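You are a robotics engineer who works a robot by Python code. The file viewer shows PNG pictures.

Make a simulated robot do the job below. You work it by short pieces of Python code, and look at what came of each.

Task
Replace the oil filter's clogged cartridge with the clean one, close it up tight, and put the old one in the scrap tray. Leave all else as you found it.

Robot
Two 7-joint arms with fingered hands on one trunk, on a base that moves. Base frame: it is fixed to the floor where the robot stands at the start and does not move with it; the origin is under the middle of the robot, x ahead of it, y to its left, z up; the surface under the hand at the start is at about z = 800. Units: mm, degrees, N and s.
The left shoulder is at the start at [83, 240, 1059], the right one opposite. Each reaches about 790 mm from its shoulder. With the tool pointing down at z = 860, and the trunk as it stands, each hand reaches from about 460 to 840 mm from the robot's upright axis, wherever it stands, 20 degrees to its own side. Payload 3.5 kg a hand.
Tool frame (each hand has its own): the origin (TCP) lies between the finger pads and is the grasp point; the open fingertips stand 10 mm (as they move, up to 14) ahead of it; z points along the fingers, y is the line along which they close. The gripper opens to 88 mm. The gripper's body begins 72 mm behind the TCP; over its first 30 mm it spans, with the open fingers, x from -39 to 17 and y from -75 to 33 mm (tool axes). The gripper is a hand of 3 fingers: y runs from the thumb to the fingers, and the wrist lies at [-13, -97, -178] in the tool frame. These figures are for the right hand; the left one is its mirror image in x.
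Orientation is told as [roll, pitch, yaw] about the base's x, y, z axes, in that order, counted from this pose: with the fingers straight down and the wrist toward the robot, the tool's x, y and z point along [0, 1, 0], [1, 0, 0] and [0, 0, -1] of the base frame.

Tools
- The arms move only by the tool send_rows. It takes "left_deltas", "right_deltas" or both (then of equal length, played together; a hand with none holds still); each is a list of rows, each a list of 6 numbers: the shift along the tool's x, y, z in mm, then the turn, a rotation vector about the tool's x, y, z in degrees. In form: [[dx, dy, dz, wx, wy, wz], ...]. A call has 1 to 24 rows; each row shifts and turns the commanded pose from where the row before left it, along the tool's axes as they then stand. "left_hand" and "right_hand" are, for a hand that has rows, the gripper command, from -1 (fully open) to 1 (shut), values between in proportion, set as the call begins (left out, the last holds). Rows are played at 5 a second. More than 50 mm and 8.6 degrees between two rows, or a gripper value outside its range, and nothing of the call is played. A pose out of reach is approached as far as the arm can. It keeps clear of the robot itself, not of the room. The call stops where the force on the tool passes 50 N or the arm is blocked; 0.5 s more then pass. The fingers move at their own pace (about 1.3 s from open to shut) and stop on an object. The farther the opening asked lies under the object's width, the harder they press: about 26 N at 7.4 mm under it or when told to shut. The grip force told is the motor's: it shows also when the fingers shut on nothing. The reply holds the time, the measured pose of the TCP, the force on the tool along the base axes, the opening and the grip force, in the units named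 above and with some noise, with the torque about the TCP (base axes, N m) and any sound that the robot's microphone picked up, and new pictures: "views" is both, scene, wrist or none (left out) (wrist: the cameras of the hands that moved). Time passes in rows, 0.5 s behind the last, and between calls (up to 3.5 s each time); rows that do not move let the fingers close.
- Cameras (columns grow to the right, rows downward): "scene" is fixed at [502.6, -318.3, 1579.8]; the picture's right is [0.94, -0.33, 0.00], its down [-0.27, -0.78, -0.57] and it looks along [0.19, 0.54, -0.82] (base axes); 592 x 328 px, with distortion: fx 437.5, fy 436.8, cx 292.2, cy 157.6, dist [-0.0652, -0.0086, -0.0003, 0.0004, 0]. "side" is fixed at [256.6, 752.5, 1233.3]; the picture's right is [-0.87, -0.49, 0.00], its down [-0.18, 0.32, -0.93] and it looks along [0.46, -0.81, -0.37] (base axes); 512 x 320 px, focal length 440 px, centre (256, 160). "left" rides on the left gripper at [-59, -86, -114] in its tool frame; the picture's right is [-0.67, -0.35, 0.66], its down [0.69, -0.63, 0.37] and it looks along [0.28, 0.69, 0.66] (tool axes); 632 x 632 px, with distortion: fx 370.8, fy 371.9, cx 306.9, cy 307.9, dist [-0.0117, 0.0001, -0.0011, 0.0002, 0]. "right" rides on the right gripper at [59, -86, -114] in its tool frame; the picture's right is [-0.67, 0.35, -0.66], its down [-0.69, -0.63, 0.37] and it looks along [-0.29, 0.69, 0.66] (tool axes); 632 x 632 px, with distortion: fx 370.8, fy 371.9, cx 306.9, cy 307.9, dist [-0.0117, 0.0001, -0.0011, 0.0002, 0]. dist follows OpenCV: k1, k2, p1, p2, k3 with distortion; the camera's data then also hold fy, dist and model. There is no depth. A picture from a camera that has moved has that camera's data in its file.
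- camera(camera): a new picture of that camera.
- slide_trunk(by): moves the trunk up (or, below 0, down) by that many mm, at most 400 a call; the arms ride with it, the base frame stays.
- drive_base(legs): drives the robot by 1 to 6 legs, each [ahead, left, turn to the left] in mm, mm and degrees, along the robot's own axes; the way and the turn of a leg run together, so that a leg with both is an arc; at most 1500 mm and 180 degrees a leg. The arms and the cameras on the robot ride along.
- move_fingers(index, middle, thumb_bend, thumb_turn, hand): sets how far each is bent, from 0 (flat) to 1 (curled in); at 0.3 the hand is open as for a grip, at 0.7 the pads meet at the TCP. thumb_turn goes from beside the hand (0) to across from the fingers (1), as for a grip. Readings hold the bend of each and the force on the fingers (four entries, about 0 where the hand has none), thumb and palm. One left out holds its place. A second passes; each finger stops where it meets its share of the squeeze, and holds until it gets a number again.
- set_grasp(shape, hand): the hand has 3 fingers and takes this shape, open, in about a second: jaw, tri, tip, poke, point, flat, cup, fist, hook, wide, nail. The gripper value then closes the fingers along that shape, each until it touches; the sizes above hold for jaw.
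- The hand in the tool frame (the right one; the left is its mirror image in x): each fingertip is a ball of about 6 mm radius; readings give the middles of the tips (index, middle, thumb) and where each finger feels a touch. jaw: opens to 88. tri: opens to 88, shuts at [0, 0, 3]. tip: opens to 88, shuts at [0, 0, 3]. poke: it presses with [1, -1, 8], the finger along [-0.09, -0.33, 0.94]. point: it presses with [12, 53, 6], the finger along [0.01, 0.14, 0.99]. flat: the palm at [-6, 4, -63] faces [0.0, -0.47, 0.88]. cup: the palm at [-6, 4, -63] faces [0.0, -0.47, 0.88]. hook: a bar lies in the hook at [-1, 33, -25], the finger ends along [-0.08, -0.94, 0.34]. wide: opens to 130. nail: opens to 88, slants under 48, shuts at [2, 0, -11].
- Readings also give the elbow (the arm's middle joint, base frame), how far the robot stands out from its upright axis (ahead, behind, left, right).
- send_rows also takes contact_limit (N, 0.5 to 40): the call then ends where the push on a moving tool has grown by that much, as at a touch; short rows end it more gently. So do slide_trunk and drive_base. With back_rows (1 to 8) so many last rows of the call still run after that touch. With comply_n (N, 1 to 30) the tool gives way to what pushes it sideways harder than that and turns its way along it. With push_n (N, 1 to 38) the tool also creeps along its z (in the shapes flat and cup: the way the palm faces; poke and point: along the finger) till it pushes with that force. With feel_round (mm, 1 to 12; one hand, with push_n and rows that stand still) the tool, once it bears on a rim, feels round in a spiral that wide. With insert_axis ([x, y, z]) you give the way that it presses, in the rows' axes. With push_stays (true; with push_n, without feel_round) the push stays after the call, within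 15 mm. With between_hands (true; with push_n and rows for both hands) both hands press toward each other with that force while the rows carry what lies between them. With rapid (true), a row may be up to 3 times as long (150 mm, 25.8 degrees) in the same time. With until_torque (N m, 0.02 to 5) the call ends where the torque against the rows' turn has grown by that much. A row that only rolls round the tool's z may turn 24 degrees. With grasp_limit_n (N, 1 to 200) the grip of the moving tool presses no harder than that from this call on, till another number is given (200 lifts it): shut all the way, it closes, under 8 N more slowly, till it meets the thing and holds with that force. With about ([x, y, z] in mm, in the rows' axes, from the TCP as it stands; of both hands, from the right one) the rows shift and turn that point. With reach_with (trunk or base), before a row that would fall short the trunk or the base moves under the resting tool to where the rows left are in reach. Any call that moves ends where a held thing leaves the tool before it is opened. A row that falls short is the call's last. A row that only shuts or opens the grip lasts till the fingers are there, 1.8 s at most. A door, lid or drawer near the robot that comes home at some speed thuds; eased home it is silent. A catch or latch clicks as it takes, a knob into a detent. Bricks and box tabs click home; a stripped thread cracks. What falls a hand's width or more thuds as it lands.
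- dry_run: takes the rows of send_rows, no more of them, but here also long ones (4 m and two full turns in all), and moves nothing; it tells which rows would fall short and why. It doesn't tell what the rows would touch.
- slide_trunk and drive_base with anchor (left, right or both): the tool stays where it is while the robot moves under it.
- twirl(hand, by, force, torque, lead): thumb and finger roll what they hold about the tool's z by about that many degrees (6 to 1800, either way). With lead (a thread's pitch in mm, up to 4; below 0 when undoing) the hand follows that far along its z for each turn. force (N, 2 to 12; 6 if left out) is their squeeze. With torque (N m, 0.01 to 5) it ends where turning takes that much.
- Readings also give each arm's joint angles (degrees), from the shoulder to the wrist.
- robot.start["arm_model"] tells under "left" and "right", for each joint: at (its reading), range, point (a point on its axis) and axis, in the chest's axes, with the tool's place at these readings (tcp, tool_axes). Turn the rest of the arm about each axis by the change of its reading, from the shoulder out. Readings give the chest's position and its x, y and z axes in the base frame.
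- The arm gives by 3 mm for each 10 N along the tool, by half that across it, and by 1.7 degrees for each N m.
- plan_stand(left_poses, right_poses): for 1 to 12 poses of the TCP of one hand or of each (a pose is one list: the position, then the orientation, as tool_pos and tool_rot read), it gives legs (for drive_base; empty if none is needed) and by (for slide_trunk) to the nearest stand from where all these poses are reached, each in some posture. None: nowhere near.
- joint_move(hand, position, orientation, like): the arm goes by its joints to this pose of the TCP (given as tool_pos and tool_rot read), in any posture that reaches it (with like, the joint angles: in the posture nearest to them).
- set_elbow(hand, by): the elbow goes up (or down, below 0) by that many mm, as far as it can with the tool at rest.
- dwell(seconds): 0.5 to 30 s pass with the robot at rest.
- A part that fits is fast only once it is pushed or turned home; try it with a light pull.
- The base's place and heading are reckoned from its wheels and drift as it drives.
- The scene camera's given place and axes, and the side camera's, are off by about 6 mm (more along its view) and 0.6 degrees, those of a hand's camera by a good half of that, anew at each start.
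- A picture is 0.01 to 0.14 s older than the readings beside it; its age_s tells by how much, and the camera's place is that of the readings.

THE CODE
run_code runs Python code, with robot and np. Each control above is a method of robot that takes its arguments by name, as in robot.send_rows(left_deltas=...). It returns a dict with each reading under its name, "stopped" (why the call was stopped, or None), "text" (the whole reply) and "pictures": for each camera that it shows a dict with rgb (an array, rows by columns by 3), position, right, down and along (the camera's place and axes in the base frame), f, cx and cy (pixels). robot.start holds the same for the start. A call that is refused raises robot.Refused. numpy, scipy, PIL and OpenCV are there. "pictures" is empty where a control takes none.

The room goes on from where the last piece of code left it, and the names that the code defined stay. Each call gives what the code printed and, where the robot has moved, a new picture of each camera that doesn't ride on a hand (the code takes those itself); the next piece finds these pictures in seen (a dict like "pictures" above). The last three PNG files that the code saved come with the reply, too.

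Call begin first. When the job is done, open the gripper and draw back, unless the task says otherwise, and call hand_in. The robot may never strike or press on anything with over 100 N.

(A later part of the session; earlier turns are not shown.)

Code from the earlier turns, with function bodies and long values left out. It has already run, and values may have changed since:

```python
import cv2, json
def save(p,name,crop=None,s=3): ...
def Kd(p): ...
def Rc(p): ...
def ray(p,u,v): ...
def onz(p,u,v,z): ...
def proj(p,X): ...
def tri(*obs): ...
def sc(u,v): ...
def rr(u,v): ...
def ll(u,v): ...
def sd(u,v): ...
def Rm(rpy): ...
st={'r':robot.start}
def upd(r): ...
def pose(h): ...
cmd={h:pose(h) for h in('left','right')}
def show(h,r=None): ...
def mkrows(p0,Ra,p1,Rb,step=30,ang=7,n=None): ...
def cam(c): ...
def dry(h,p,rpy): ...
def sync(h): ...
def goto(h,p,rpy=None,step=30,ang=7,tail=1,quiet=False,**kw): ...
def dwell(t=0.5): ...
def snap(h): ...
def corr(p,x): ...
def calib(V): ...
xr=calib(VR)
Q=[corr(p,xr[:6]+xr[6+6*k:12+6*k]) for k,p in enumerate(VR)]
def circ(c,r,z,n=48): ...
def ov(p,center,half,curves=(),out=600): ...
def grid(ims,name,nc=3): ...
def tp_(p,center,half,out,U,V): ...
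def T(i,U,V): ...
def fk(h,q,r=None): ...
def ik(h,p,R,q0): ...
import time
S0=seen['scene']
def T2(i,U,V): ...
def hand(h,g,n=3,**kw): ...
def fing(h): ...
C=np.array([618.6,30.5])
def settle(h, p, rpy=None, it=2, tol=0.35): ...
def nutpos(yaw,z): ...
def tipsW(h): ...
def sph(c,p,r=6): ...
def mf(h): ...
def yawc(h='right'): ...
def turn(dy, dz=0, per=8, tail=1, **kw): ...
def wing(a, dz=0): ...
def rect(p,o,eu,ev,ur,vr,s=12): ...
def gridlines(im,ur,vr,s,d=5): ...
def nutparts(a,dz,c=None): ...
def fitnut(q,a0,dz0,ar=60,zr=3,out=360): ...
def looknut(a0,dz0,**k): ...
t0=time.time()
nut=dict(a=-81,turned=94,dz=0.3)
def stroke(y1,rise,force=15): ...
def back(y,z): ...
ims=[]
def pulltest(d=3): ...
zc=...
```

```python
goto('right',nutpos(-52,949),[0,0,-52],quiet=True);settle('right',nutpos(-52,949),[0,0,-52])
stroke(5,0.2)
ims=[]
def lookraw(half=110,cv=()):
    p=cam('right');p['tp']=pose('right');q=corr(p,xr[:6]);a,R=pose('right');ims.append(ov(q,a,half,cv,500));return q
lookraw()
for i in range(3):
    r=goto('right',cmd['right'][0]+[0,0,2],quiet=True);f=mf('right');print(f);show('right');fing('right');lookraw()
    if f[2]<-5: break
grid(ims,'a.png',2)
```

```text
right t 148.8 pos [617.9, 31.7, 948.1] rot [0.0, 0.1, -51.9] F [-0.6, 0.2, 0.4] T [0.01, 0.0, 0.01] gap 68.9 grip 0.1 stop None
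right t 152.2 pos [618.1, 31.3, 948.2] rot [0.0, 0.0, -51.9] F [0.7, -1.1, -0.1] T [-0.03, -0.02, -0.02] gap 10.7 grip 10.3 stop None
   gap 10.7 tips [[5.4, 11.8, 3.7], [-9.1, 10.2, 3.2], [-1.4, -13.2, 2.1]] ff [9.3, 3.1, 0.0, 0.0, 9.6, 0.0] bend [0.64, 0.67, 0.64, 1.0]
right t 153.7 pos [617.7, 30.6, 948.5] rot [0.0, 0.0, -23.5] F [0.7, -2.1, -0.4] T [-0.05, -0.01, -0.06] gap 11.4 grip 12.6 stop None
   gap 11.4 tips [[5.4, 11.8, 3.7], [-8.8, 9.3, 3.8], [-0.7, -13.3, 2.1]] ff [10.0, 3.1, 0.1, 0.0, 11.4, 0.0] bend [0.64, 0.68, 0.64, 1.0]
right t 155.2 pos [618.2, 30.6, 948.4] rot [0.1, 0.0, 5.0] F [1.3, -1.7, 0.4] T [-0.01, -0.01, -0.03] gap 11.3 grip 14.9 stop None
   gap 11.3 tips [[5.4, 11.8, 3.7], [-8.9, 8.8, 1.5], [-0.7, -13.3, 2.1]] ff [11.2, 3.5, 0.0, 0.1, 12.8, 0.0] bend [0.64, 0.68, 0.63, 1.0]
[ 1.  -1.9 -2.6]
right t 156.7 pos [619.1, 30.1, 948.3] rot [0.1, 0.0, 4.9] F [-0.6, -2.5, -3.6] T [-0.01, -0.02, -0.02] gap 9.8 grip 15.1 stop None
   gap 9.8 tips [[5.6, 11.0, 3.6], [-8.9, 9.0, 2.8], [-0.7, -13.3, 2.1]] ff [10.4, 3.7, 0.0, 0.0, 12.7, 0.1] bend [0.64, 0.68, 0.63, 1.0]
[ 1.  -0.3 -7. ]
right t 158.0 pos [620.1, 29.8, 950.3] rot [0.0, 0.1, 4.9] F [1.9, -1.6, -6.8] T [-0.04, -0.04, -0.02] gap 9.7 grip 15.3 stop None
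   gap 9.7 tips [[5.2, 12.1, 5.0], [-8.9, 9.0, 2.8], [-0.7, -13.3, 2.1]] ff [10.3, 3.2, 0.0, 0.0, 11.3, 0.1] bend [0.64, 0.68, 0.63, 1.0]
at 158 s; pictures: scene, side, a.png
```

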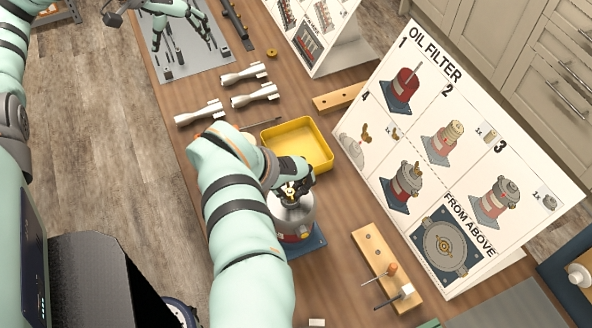

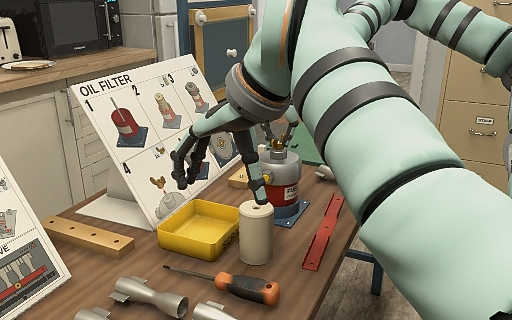

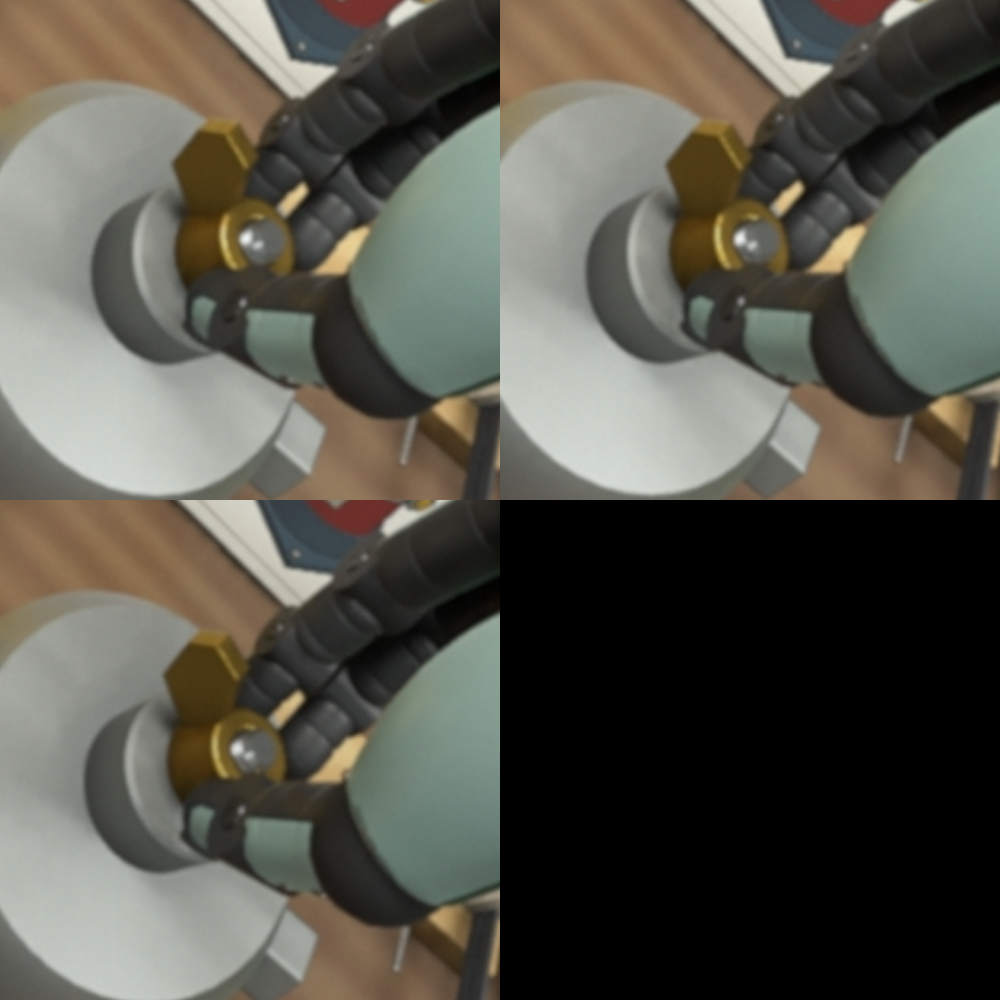

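```python
goto('right',cmd['right'][0]-[0,0,4],quiet=True)
turn(128,dz=0.45,per=10,tail=2);show('right')
ims=[]
PITCH=1.25
def zgrip(): return 945+nut['turned']/360*PITCH
nut['turned']+=185
back(-56,zgrip());a,z=looknut(-56,zgrip()-945,ar=40);nut['turned']+=a-nut['a']-5;nut['a']=a;print(nut)
def stroke(y1,rise,force=15):
    hand('right',0.4,n=2)
    hand('right',1,n=4,grasp_limit_n=force)
    d=y1-yawc()
    for k in range(2):
        r=turn(d/2,dz=rise/2,per=10,tail=2)
        if r['stopped']: break
    show('right');fing('right')
    return r
def cycle():
    r=stroke(132,PITCH/2)
    f,p0=pulltest(3.5)
    if f>-2.5 or r['stopped']: print('free?');return False
    goto('right',p0,quiet=True)
    nut['turned']+=180
    back(-56,zgrip());a,z=looknut(-56,zgrip()-945,ar=40)
    nut['turned']+=a-nut['a'];nut['a']=a;print(nut,zgrip()-945)
    return abs(a+56)<25
for i in range(4):
    if not cycle(): break
grid(ims,'a.png',3)
```

```text
right t 162.3 pos [620.1, 32.2, 949.5] rot [0.1, -0.2, 132.8] F [0.5, 0.5, 2.6] T [0.0, 0.03, -0.07] gap 10.7 grip 14.5 stop None
right t 169.0 pos [616.3, 29.4, 947.7] rot [-0.2, 0.1, -55.8] F [-0.1, 0.4, 0.1] T [0.02, -0.04, 0.01] gap 70.5 grip 0.0 stop None
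   nut -60.0 3.3 0.6
{'a': -60.0, 'turned': 835.0, 'dz': 0.3}
right t 177.6 pos [621.4, 32.1, 948.3] rot [-0.5, -0.5, 131.8] F [3.3, 6.3, 1.0] T [0.01, 0.01, -0.04] gap 8.2 grip 15.5 stop None
   gap 8.2 tips [[3.9, 13.1, 4.4], [-9.6, 5.6, 3.3], [-2.9, -11.2, 1.4]] ff [13.3, 7.8, 0.0, 0.0, 12.6, 0.1] bend [0.63, 0.7, 0.64, 1.0]
   pull [4.3 7.2 0.8] [ 3.   7.5 -5.4] 948.4 948.5
right t 188.0 pos [619.2, 30.1, 947.6] rot [-0.3, 0.0, -56.2] F [0.2, -0.6, -0.1] T [-0.01, -0.02, -0.04] gap 70.2 grip 0.0 stop None
   nut -55.0 4.1 0.51
{'a': -55.0, 'turned': 1020.0, 'dz': 0.3} 3.5416666666666288
right t 196.0 pos [620.3, 33.9, 949.6] rot [-0.2, -0.5, 131.7] F [3.1, 9.6, 0.9] T [0.02, 0.01, -0.07] gap 8.3 grip 14.3 stop None
   gap 8.3 tips [[10.6, 9.4, 4.6], [-9.1, 6.5, 2.6], [-0.6, -13.2, 1.7]] ff [13.7, 5.7, 0.0, 0.0, 15.0, 0.0] bend [0.65, 0.69, 0.62, 1.0]
   pull [3.4 8.9 0.9] [ 4.  10.2 -5.4] 949.6 949.5
right t 206.6 pos [619.0, 30.9, 949.9] rot [0.0, -0.1, -56.5] F [0.1, 0.0, -1.3] T [0.0, 0.03, 0.0] gap 68.1 grip 0.0 stop None
   nut -44.0 4.2 0.52
{'a': -44.0, 'turned': 1211.0, 'dz': 0.3} 4.204861111111086
right t 215.4 pos [618.6, 29.5, 951.0] rot [-0.1, 0.0, 131.7] F [-5.3, -2.2, 0.2] T [-0.01, 0.03, -0.03] gap 11.2 grip 14.8 stop None
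   gap 11.2 tips [[5.3, 11.7, 3.3], [-10.0, 10.0, 3.0], [-0.6, -11.8, 1.7]] ff [12.0, 6.7, 0.0, 0.1, 12.7, 0.0] bend [0.65, 0.66, 0.64, 1.0]
   pull [-5.2 -3.3  0.5] [-5.7 -2.8 -5.8] 951.0 950.3
right t 225.0 pos [618.1, 29.5, 949.8] rot [0.0, 0.0, -55.9] F [0.2, -0.5, 0.1] T [0.0, 0.0, 0.03] gap 72.3 grip 0.0 stop None
   nut -36.0 6.6 0.46
{'a': -36.0, 'turned': 1399.0, 'dz': 0.3} 4.857638888888914
right t 233.0 pos [620.0, 30.5, 948.5] rot [0.3, 0.0, 132.2] F [-3.1, 1.2, 0.2] T [0.03, 0.01, 0.04] gap 8.1 grip 14.9 stop None
   gap 8.1 tips [[6.4, 11.2, 3.5], [-9.6, 8.5, 2.6], [0.2, -12.4, 2.6]] ff [11.2, 8.3, 0.1, 0.1, 13.5, 0.0] bend [0.64, 0.67, 0.65, 1.0]
   pull [-2.3  0.7  0.5] [-0.7  0.6 -0.7] 948.5 952.8
free?
at 235 s; pictures: scene, side, a.png
```

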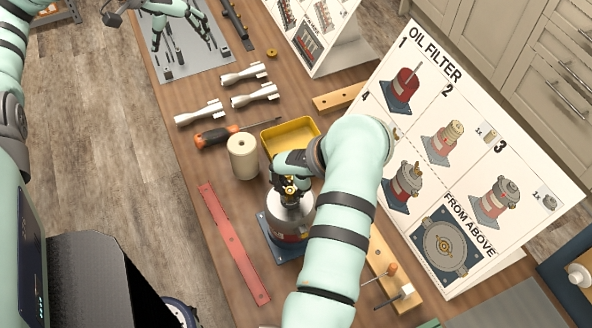

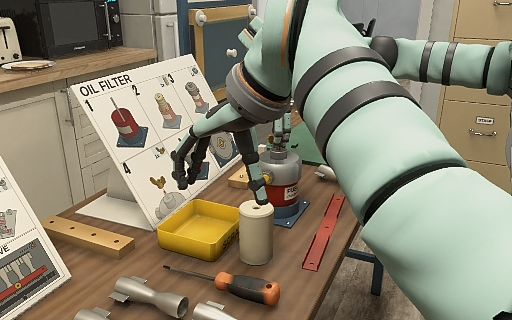

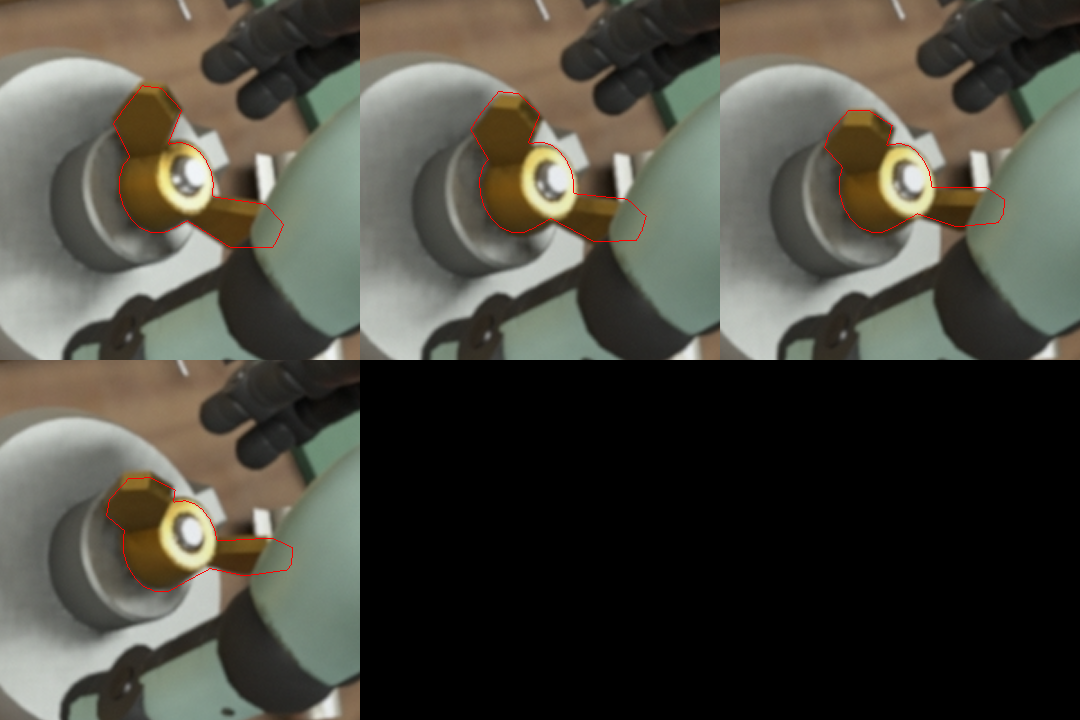

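```python
ims=[]
lookraw();fing('right')
for i in range(2):
    r=goto('right',cmd['right'][0]+[0,0,3],quiet=True);f=mf('right');print(f);show('right');fing('right');lookraw()
    if f[2]<-4: break
grid(ims,'a.png',3)
```

```text
gap 8.1 tips [[6.0, 11.6, 3.9], [-9.6, 8.5, 2.6], [0.2, -12.4, 2.6]] ff [10.7, 7.7, 0.0, 0.1, 14.0, 0.0] bend [0.64, 0.67, 0.65, 1.0]
[-2.3  0.7 -0.8]
right t 235.7 pos [620.4, 29.5, 956.5] rot [0.4, 0.1, 132.0] F [-2.7, 1.2, -0.9] T [-0.02, 0.0, 0.02] gap 8.0 grip 14.9 stop None
   gap 8.0 tips [[6.0, 11.6, 3.9], [-9.6, 8.5, 2.6], [0.2, -12.4, 2.6]] ff [11.7, 7.3, 0.0, 0.0, 13.3, 0.1] bend [0.64, 0.67, 0.65, 1.0]
[-2.5  1.5 -1.6]
right t 236.8 pos [619.5, 29.5, 957.4] rot [0.4, 0.1, 132.0] F [-2.7, 0.6, -0.9] T [0.0, -0.03, 0.03] gap 8.0 grip 14.7 stop None
   gap 8.0 tips [[5.7, 11.9, 4.1], [-9.6, 8.5, 2.6], [0.2, -12.4, 2.6]] ff [11.5, 7.9, 0.1, 0.0, 12.9, 0.2] bend [0.64, 0.67, 0.65, 1.0]
at 237 s; pictures: scene, side, a.png
```

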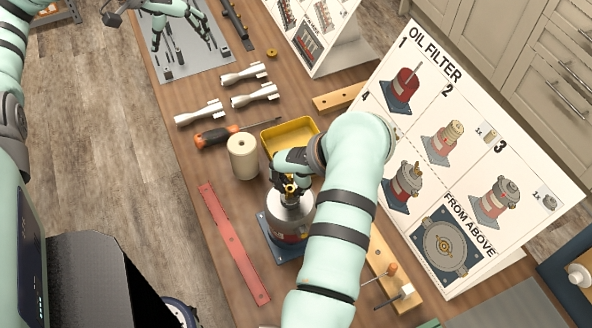

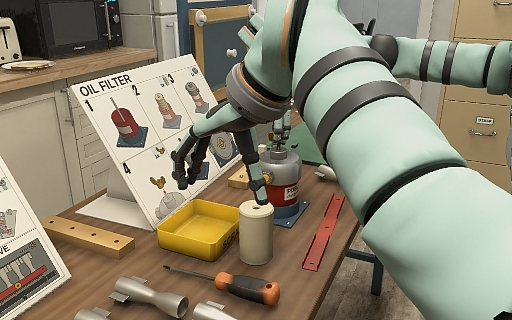

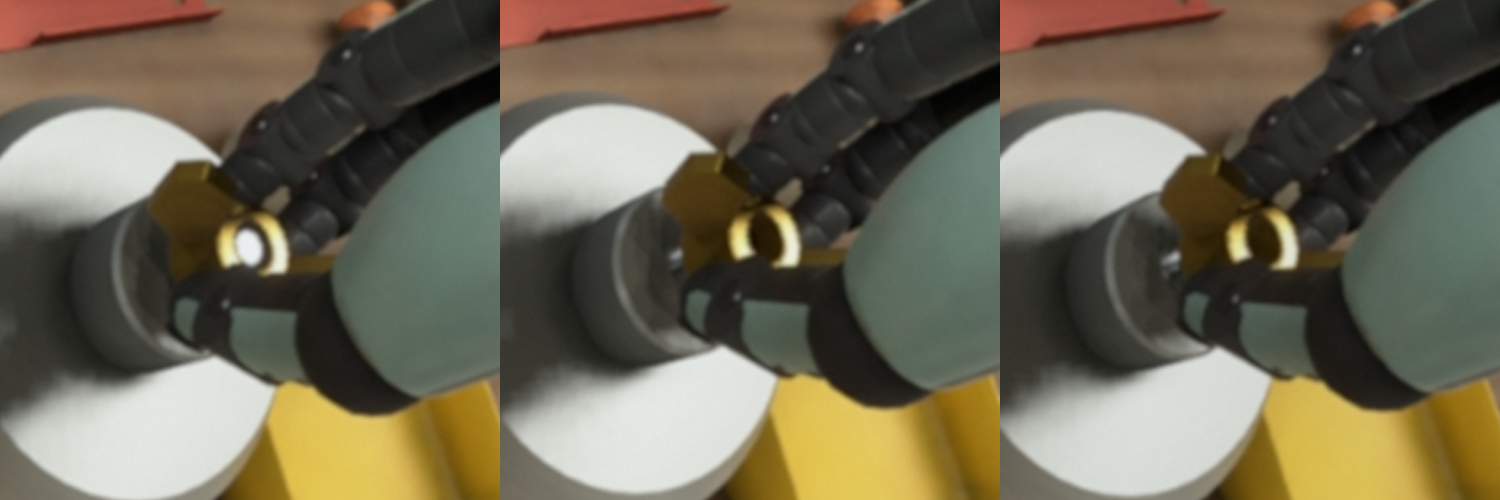

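```python
ims=[]
goto('right',cmd['right'][0]+[0,0,6],step=3);print(mf('right'));lookraw()
goto('right',cmd['right'][0]+[0,0,25],step=5);print(mf('right'));fing('right');lookraw()
turn(-100,per=10,tail=2);show('right');fing('right');qn=lookraw();qn_pose=pose('right')
grid(ims,'a.png',3)
```

```text
right t 237.8 pos [621.7, 30.1, 964.7] rot [0.2, 0.2, 132.0] F [-0.8, 0.0, -1.2] T [0.01, 0.02, -0.02] gap 8.1 grip 14.7 stop None
[ 0.2 -0.  -0.5]
right t 239.7 pos [620.2, 29.6, 989.2] rot [0.3, 0.1, 131.9] F [-0.5, -0.4, -1.1] T [0.01, -0.01, -0.03] gap 8.0 grip 14.6 stop None
[-0.1 -0.2 -0.6]
   gap 8.0 tips [[3.9, 11.3, 2.9], [-9.7, 8.6, 2.3], [0.7, -13.5, 3.1]] ff [13.4, 8.5, 0.0, 0.0, 13.9, 0.0] bend [0.65, 0.68, 0.65, 1.0]
right t 243.1 pos [618.7, 28.3, 989.8] rot [-0.1, 0.1, 31.9] F [0.1, 0.3, 0.0] T [-0.01, 0.0, -0.03] gap 7.7 grip 14.7 stop None
   gap 7.7 tips [[6.9, 10.2, 3.1], [-9.3, 8.3, 3.8], [-0.8, -11.7, 2.6]] ff [8.7, 6.1, 0.0, 0.1, 13.9, 0.0] bend [0.67, 0.67, 0.65, 1.0]
at 243 s; pictures: scene, side, a.png
```

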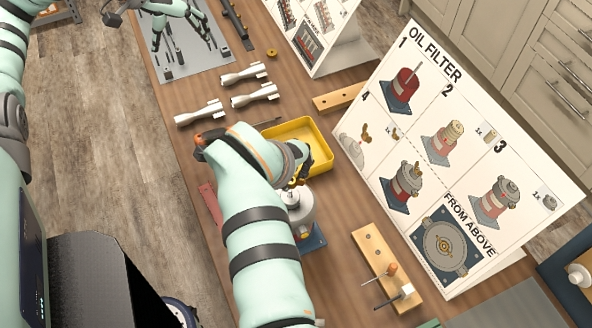

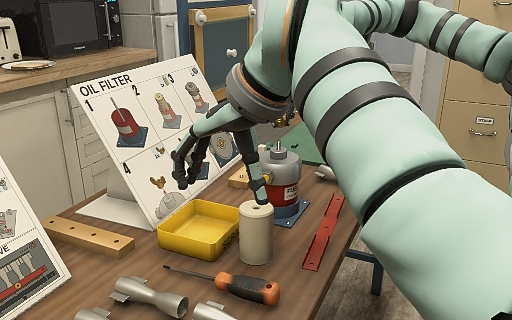

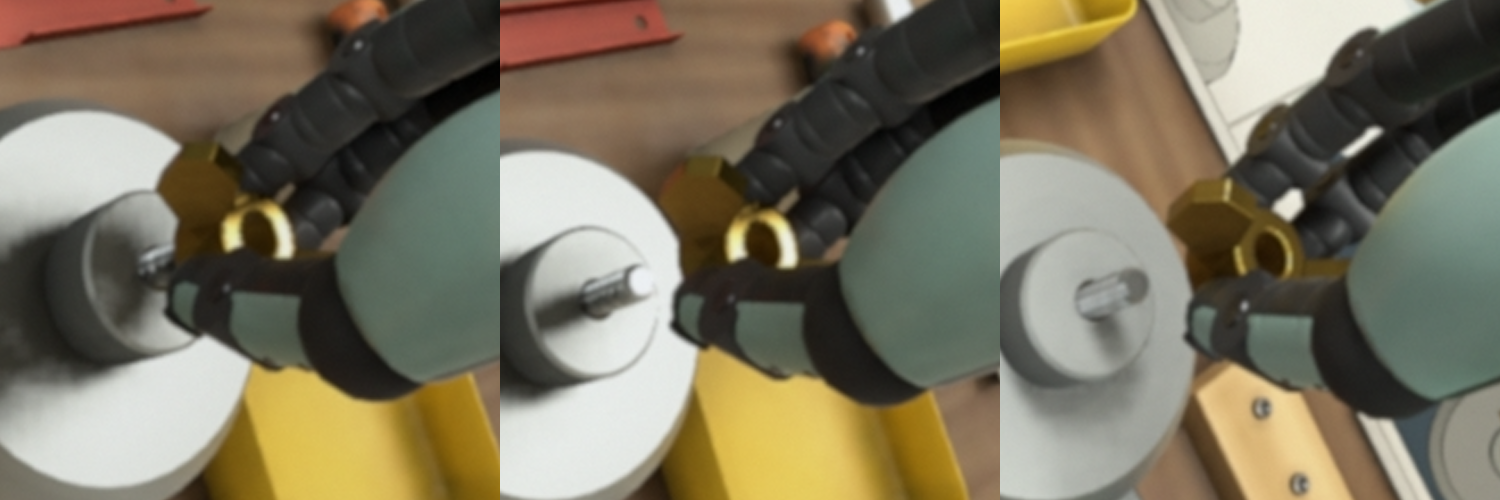

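```python
ex=np.array([1.,0,0]);ey=np.array([0,1.,0])
def topmap(p,z=800,s=2):
    return gridlines(rect(p,[0,0,z],-ey,ex,(-300,260),(440,860),s),(-300,260),(440,860),s,50)
grid([topmap(S0),topmap(Q[1])],'a.png',1)
```

```text
at 243 s; pictures: a.png
```

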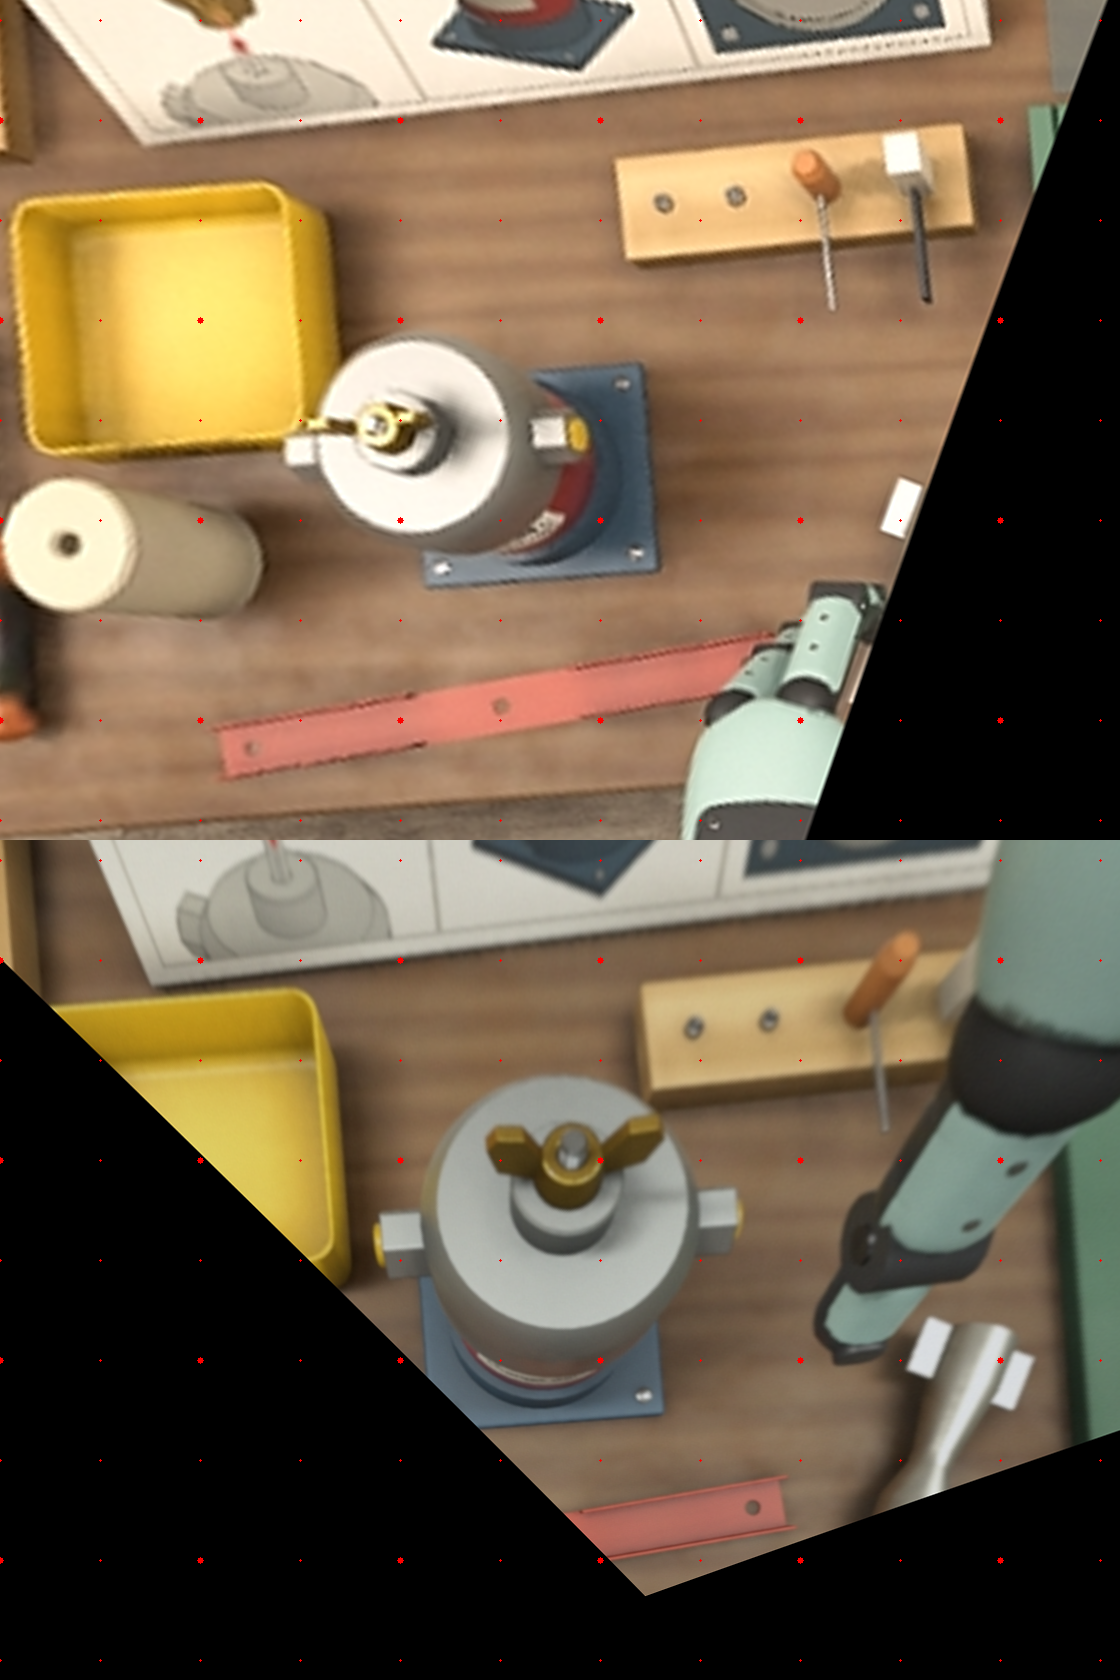

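```python
ims=[]
dry('right',[572,-108,810],[0,0,10])
goto('right',[572,-108,990],[0,0,10],step=20)
goto('right',[572,-108,835],[0,0,10],step=20);fing('right');lookraw();print(st['r']['right_elbow'])
r=goto('right',[572,-108,803],[0,0,10],step=2,contact_limit=3);print(mf('right'));fing('right');print(st['r'].get('right_touch'));lookraw()
grid(ims,'a.png',2)
```

```text
every row is in reach
right fingertips at the last pose, as now bent (base frame): [[582.0, -98.0, 807.0], [584.0, -115.0, 806.0], [561.0, -110.0, 807.0]]
right t 245.3 pos [572.3, -109.2, 988.2] rot [-0.3, 0.1, 10.0] F [0.0, 0.0, -0.4] T [-0.01, 0.0, -0.04] gap 7.9 grip 14.8 stop None
right t 248.1 pos [572.6, -107.6, 833.9] rot [-0.3, 0.3, 10.0] F [-0.3, 0.0, 0.3] T [-0.01, 0.0, -0.02] gap 7.8 grip 14.5 stop None
   gap 7.8 tips [[3.7, 10.0, 3.0], [-10.1, 9.2, 3.4], [-1.3, -12.5, 2.4]] ff [11.4, 7.7, 0.0, 0.0, 14.6, 0.1] bend [0.66, 0.67, 0.65, 1.0]
[450.6, -411.5, 1098.5]
right t 251.3 pos [573.5, -108.6, 809.9] rot [-0.3, 0.3, 10.0] F [0.9, 0.4, 1.1] T [-0.01, 0.03, 0.01] gap 7.7 grip 15.3 stop stopped in row 14 (right hand): the force on the tool changed by as much as was asked; the commanded pose now lies on the row's line, as far along as the tool got
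[0.5 0.1 2. ]
   gap 7.8 tips [[3.7, 10.0, 3.0], [-10.1, 9.2, 3.4], [-0.6, -11.4, 3.5]] ff [12.8, 6.9, 0.0, 0.0, 15.0, 0.0] bend [0.66, 0.67, 0.65, 1.0]
[[3.3, 8.7, 3.7], [-8.3, 6.9, 4.8], [-0.5, -8.9, 4.3]]
at 252 s; pictures: scene, side, a.png
```

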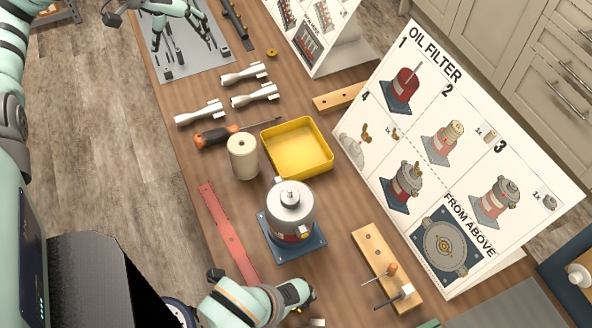

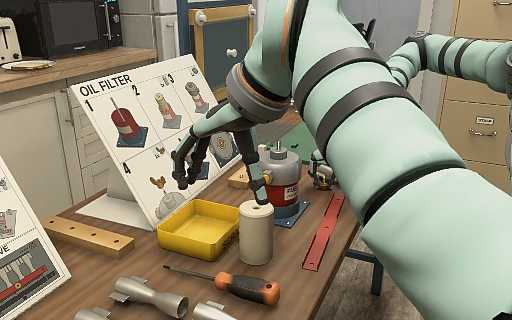

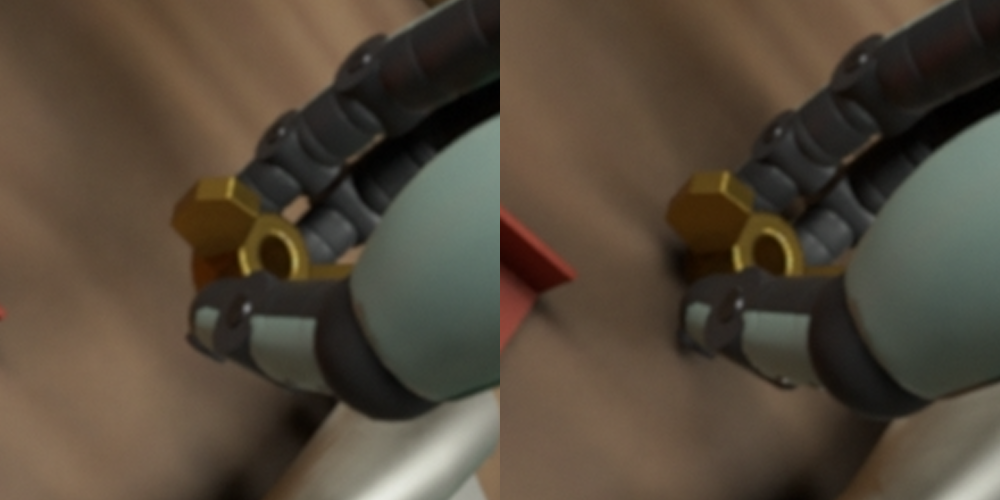

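```python
ims=[]
hand('right',0.5,n=3);hand('right',0.0,n=2);show('right');lookraw()
goto('right',[572,-108,850],step=10);pn=snap('right');ims.append(ov(corr(pn,xr[:6]),[572,-108,808],70,[],500))
goto('right',[572,-108,990],step=30)
G=np.array([-0.5,0.3,0])
hand('right',-0.3,n=2)
goto('right',nutpos(5,985),[0,0,5]);settle('right',nutpos(5,985),[0,0,5],it=1)
pc0=snap('right');qc0=corr(pc0,xr[:6])
ims.append(ov(qc0,[*C,925],130,[circ(C,17,934.5),circ(C,17,919),circ(C,3.5,952.5,20),circ(C,41,918)],500))
grid(ims,'a.png',3)
```

```text
right t 254.8 pos [573.6, -108.8, 809.8] rot [-0.4, 0.2, 9.9] F [-0.3, 0.6, 0.2] T [0.02, -0.03, 0.0] gap 45.1 grip 0.1 stop None
right t 256.5 pos [571.1, -109.0, 850.7] rot [-0.4, 0.2, 9.9] F [-0.5, 0.7, 0.0] T [0.02, 0.01, 0.04] gap 44.3 grip 0.1 stop None
right t 259.0 pos [569.9, -107.6, 989.3] rot [-0.4, 0.2, 9.9] F [0.1, 0.2, -0.6] T [0.0, 0.02, -0.02] gap 44.3 grip 0.0 stop None
right t 261.5 pos [617.8, 30.5, 987.0] rot [0.0, -0.3, 5.2] F [-0.6, 0.6, 0.1] T [0.0, 0.02, 0.01] gap 55.3 grip 0.0 stop None
right t 263.0 pos [617.8, 30.4, 985.0] rot [0.2, 0.2, 4.8] F [-0.5, -0.1, 0.4] T [-0.02, 0.0, 0.01] gap 55.3 grip 0.0 stop None
at 263 s; pictures: scene, side, a.png
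```

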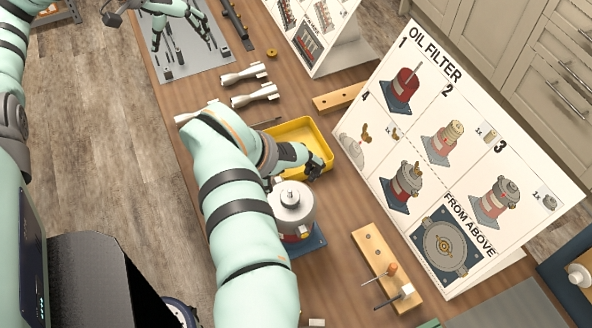

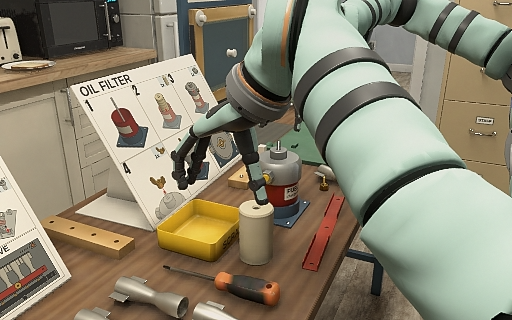

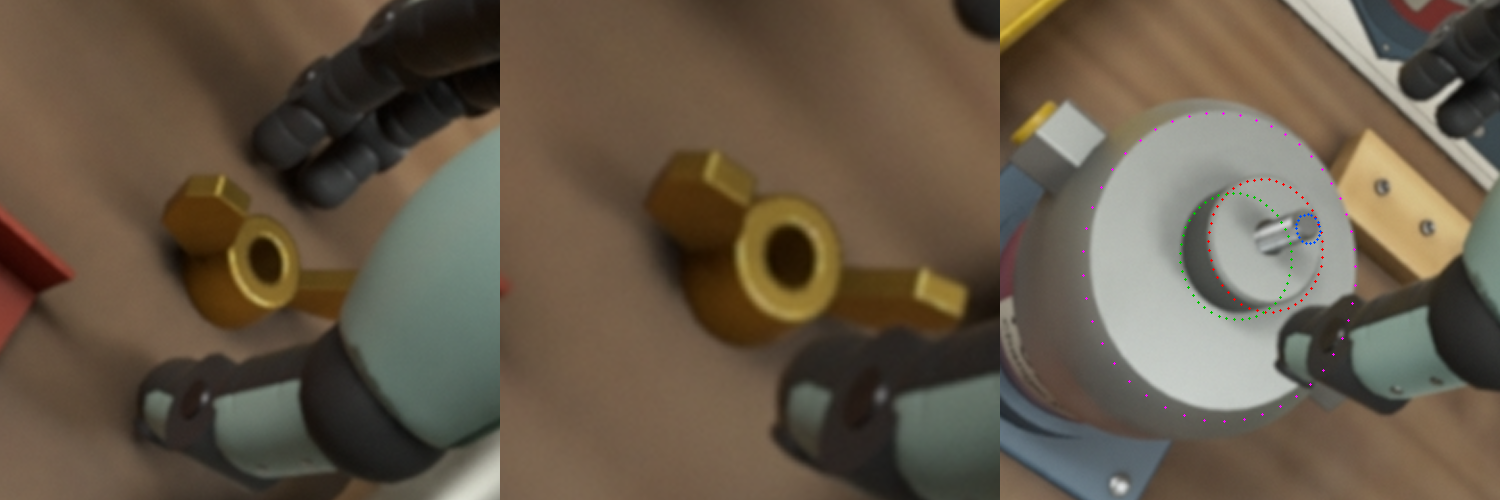

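```python
ims=[]
G=np.array([-0.5,0.5,0])
goto('right',nutpos(5,931.5),[0,0,5],step=5,contact_limit=4);settle('right',nutpos(5,931.5),[0,0,5],it=2,tol=0.7)
f0=mf('right');lookraw(140)
hand('right',0.1,n=2)
hand('right',1,n=6,grasp_limit_n=25);print(f0,mf('right'));show('right');fing('right');print(st['r'].get('right_touch'));lookraw(140)
for i in range(2):
    goto('right',cmd['right'][0]+[0,0,5],step=2.5);print(mf('right'));fing('right')
lookraw(140)
grid(ims,'a.png',3)
```

```text
right t 266.0 pos [617.0, 31.1, 933.4] rot [0.2, 0.1, 4.9] F [-0.1, 0.1, -0.7] T [0.02, -0.02, -0.02] gap 55.3 grip 0.1 stop None
right t 266.5 pos [618.2, 30.7, 931.2] rot [0.2, 0.1, 4.8] F [-0.3, 0.3, 0.0] T [-0.01, 0.01, -0.02] gap 55.3 grip 0.1 stop None
[-0.1  0.   0. ] [ 0.7 -0.1 -0.2]
right t 271.1 pos [617.9, 30.5, 931.1] rot [0.2, 0.1, 4.8] F [1.4, -1.1, 0.0] T [0.01, -0.04, -0.06] gap 24.5 grip 17.8 stop None
   gap 24.5 tips [[5.1, 19.1, 3.1], [-9.3, 18.9, 3.2], [0.8, -19.9, 1.7]] ff [10.0, 6.9, 0.0, 0.1, 15.4, 0.0] bend [0.57, 0.58, 0.58, 1.0]
[[4.6, 17.7, 3.3], [-7.8, 15.8, 3.4], [0.3, -16.1, 1.8]]
right t 272.0 pos [618.1, 30.8, 935.9] rot [0.2, 0.2, 4.8] F [0.8, 0.5, -4.4] T [0.04, -0.02, -0.01] gap 23.6 grip 25.1 stop None
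[ 0.5  1.4 -4. ]
   gap 22.9 tips [[3.9, 18.9, 4.0], [-9.3, 18.9, 4.3], [0.5, -19.0, 2.0]] ff [14.4, 9.5, 0.1, 0.0, 22.1, 0.0] bend [0.58, 0.58, 0.58, 1.0]
right t 273.3 pos [619.3, 31.7, 939.9] rot [0.2, 0.2, 4.8] F [-0.5, 1.1, -4.3] T [0.01, 0.0, -0.01] gap 22.9 grip 25.1 stop None
[-0.1  2.1 -4.3]
   gap 22.9 tips [[3.9, 18.9, 4.0], [-9.3, 18.9, 4.3], [-0.5, -19.7, 2.5]] ff [14.4, 9.0, 0.0, 0.1, 22.1, 0.0] bend [0.58, 0.58, 0.58, 1.0]
at 274 s; pictures: scene, side, a.png
```

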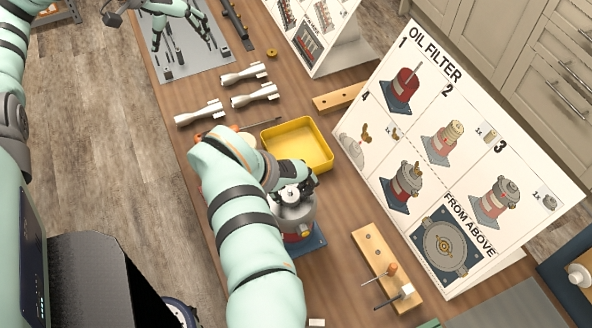

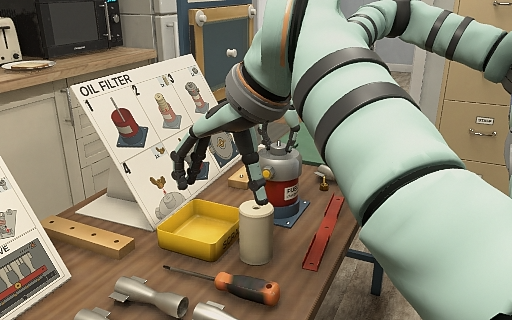

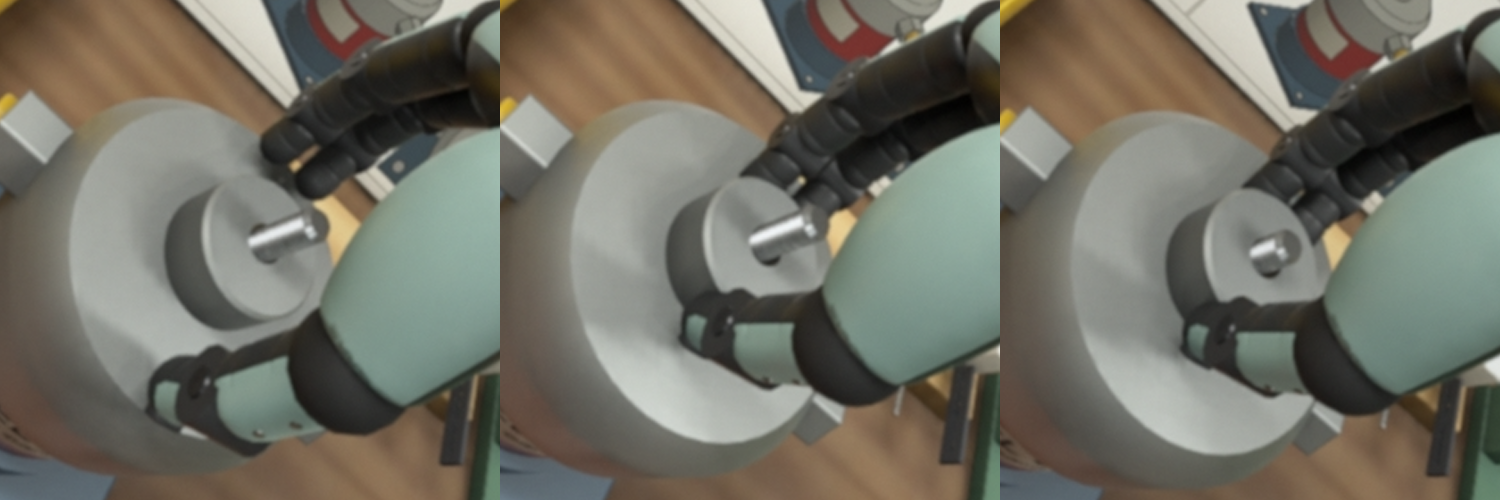

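```python
ims=[]
r=goto('right',nutpos(5,985),step=5,contact_limit=8);print(mf('right'));fing('right');lookraw(180)
if not r['stopped']:
    r=goto('right',nutpos(5,1035),step=8,contact_limit=8);print(mf('right'));fing('right');lookraw(180)
sd_=cam('side');ims.append(ov(sd_,[*C,930],70,[],500))
grid(ims,'a.png',3)
```

```text
right t 276.4 pos [619.0, 31.2, 985.3] rot [0.2, 0.2, 4.8] F [0.2, -0.4, -4.0] T [0.02, 0.04, -0.01] gap 22.9 grip 25.1 stop None
[-0.3  0.3 -3.9]
   gap 22.8 tips [[5.4, 18.8, 2.9], [-10.0, 19.2, 3.2], [-1.0, -18.9, 1.9]] ff [13.3, 8.8, 0.0, 0.1, 21.8, 0.0] bend [0.58, 0.58, 0.6, 1.0]
right t 279.6 pos [618.4, 32.1, 1035.6] rot [0.2, 0.2, 4.8] F [0.0, -0.1, -4.8] T [0.02, 0.03, 0.02] gap 22.8 grip 24.6 stop None
[-0.1  0.2 -4.1]
   gap 22.8 tips [[5.4, 18.8, 2.9], [-10.0, 19.2, 3.2], [-1.0, -18.9, 1.9]] ff [13.3, 8.7, 0.1, 0.0, 21.5, 0.0] bend [0.58, 0.58, 0.6, 1.0]
at 280 s; pictures: scene, side, a.png
```

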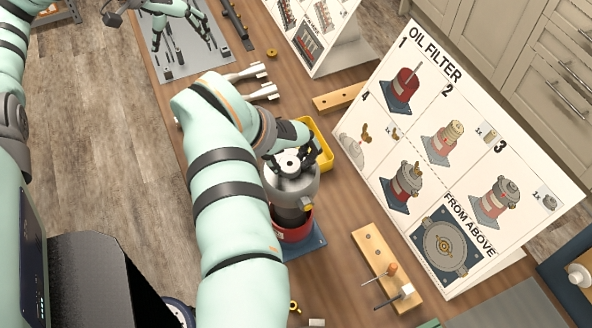

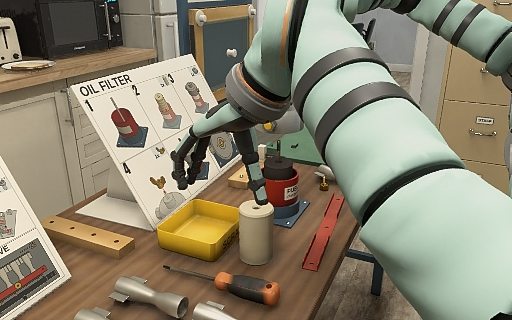

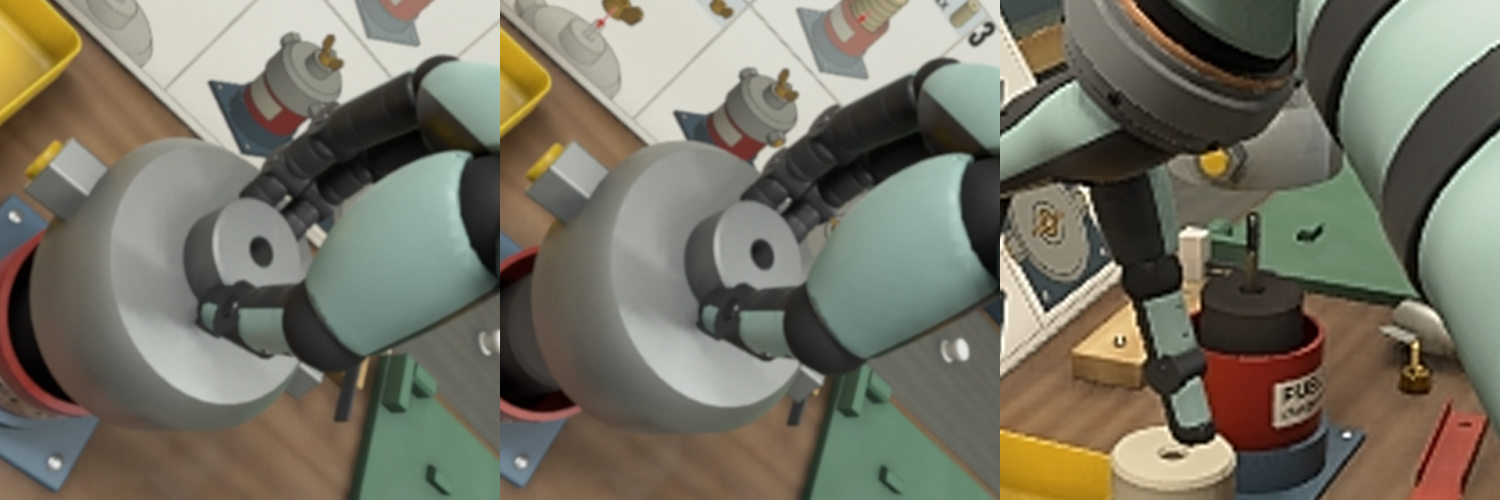

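```python
ims=[]
goto('right',[648,-90,1035],step=15)
r=goto('right',[648,-90,885],step=12,contact_limit=6);lookraw(250);fing('right')
if not r['stopped']:
    r=goto('right',[648,-90,845],step=2,contact_limit=5);print(mf('right'));lookraw(250);fing('right')
grid(ims,'a.png',2)
```

```text
right t 282.3 pos [647.0, -90.3, 1034.1] rot [0.3, 0.1, 4.9] F [0.1, -1.1, -4.1] T [0.03, 0.02, 0.01] gap 22.8 grip 25.0 stop None
right t 288.7 pos [648.0, -91.7, 883.1] rot [0.2, 0.2, 4.8] F [0.4, 0.3, -4.2] T [0.0, -0.01, -0.02] gap 22.7 grip 25.6 stop None
   gap 22.7 tips [[5.4, 18.8, 2.9], [-10.7, 19.5, 3.6], [0.7, -19.9, 1.9]] ff [14.8, 9.7, 0.0, 0.0, 23.3, 0.0] bend [0.58, 0.58, 0.57, 1.0]
right t 292.9 pos [647.2, -89.8, 853.2] rot [0.2, 0.1, 4.8] F [-0.9, 0.3, -2.2] T [0.02, -0.07, 0.01] gap 23.0 grip 25.0 stop stopped in row 18 (right hand): the force on the tool changed by as much as was asked; the commanded pose now lies on the row's line, as far along as the tool got
[ 0.1 -0.3 -3.1]
   gap 23.0 tips [[5.4, 18.8, 2.9], [-10.4, 18.9, 3.3], [-0.4, -19.4, 2.0]] ff [13.6, 11.1, 0.1, 0.0, 24.0, 0.0] bend [0.59, 0.58, 0.59, 1.0]
at 293 s; pictures: scene, side, a.png
```

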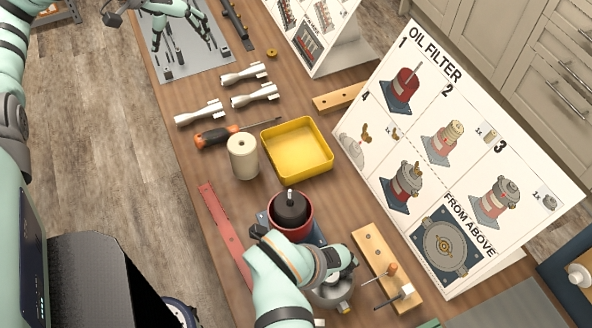

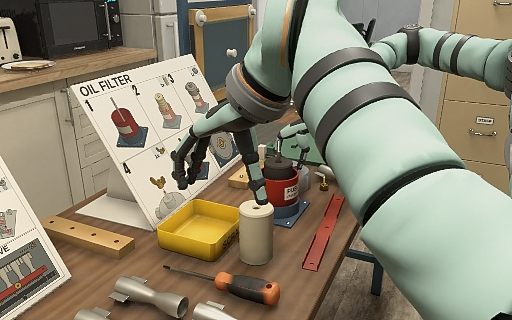

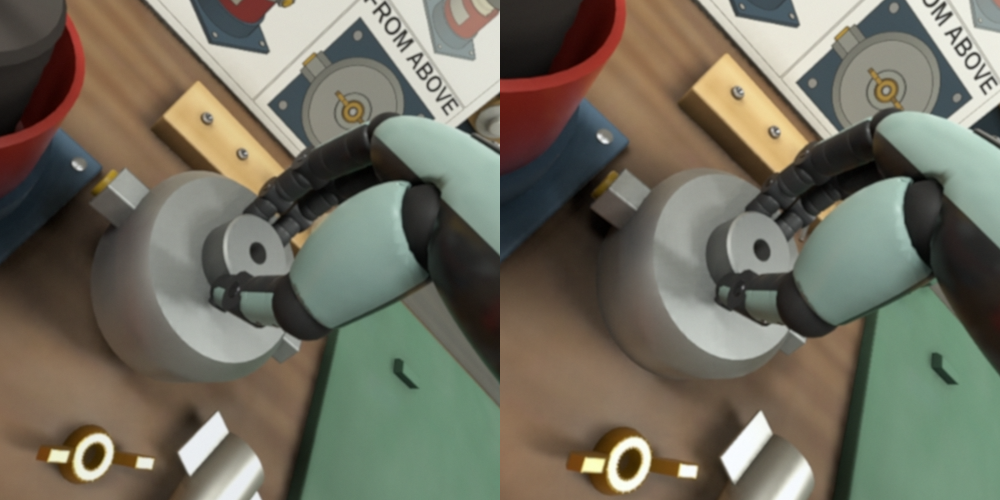

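```python
ims=[]
goto('right',cmd['right'][0]-[0,0,1.8]);print(mf('right'));cover_put=pose('right')
hand('right',0.2,n=3);hand('right',-0.3,n=2);show('right');lookraw(250)
goto('right',[648,-90,900],step=10);pcv=snap('right')
goto('right',[640,-90,1000],step=25)
goto('right',[590,-20,1000],[0,0,5],step=25);pb1=corr(snap('right'),xr[:6])
goto('right',[560,-40,990],[0,-15,10],step=25);pb2=corr(snap('right'),xr[:6])
cv=[circ(C,3.5,952.5,20),circ(C,28,908),circ(C,40,880),circ(C,36,880)]
grid([ov(p,[*C,890],120,cv,700) for p in(pb1,pb2)],'a.png',2)
goto('right',[560,-200,1030],[0,0,0],step=25)
```

```text
right t 293.9 pos [646.9, -90.0, 853.0] rot [0.2, 0.1, 4.8] F [0.8, 0.8, 0.4] T [-0.01, -0.06, -0.06] gap 23.0 grip 24.8 stop None
[0.6 1.5 0.4]
right t 297.5 pos [646.1, -89.8, 853.2] rot [0.2, 0.2, 4.8] F [-0.4, 0.1, 1.1] T [-0.01, 0.04, 0.0] gap 57.8 grip 0.0 stop None
right t 298.9 pos [647.5, -90.8, 901.0] rot [0.2, 0.2, 4.8] F [0.6, -0.4, 0.1] T [0.01, -0.03, 0.0] gap 57.9 grip 0.1 stop None
right t 300.8 pos [639.7, -90.2, 1001.0] rot [0.2, 0.2, 4.8] F [-0.8, -0.1, 0.1] T [0.01, -0.02, -0.02] gap 57.9 grip 0.1 stop None
right t 302.3 pos [590.2, -20.5, 1000.1] rot [-0.1, 0.1, 5.0] F [-0.4, 0.6, -0.5] T [0.01, 0.0, 0.0] gap 57.9 grip 0.1 stop None
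right t 303.7 pos [559.0, -42.2, 991.1] rot [0.3, -14.8, 10.0] F [-0.9, 0.1, 0.8] T [-0.01, 0.0, 0.06] gap 57.9 grip 0.1 stop None
right t 306.2 pos [559.1, -199.4, 1030.6] rot [0.1, -0.1, 0.0] F [0.4, 0.0, 0.7] T [0.02, -0.01, 0.02] gap 57.9 grip 0.1 stop None
at 306 s; pictures: scene, side, a.png
```

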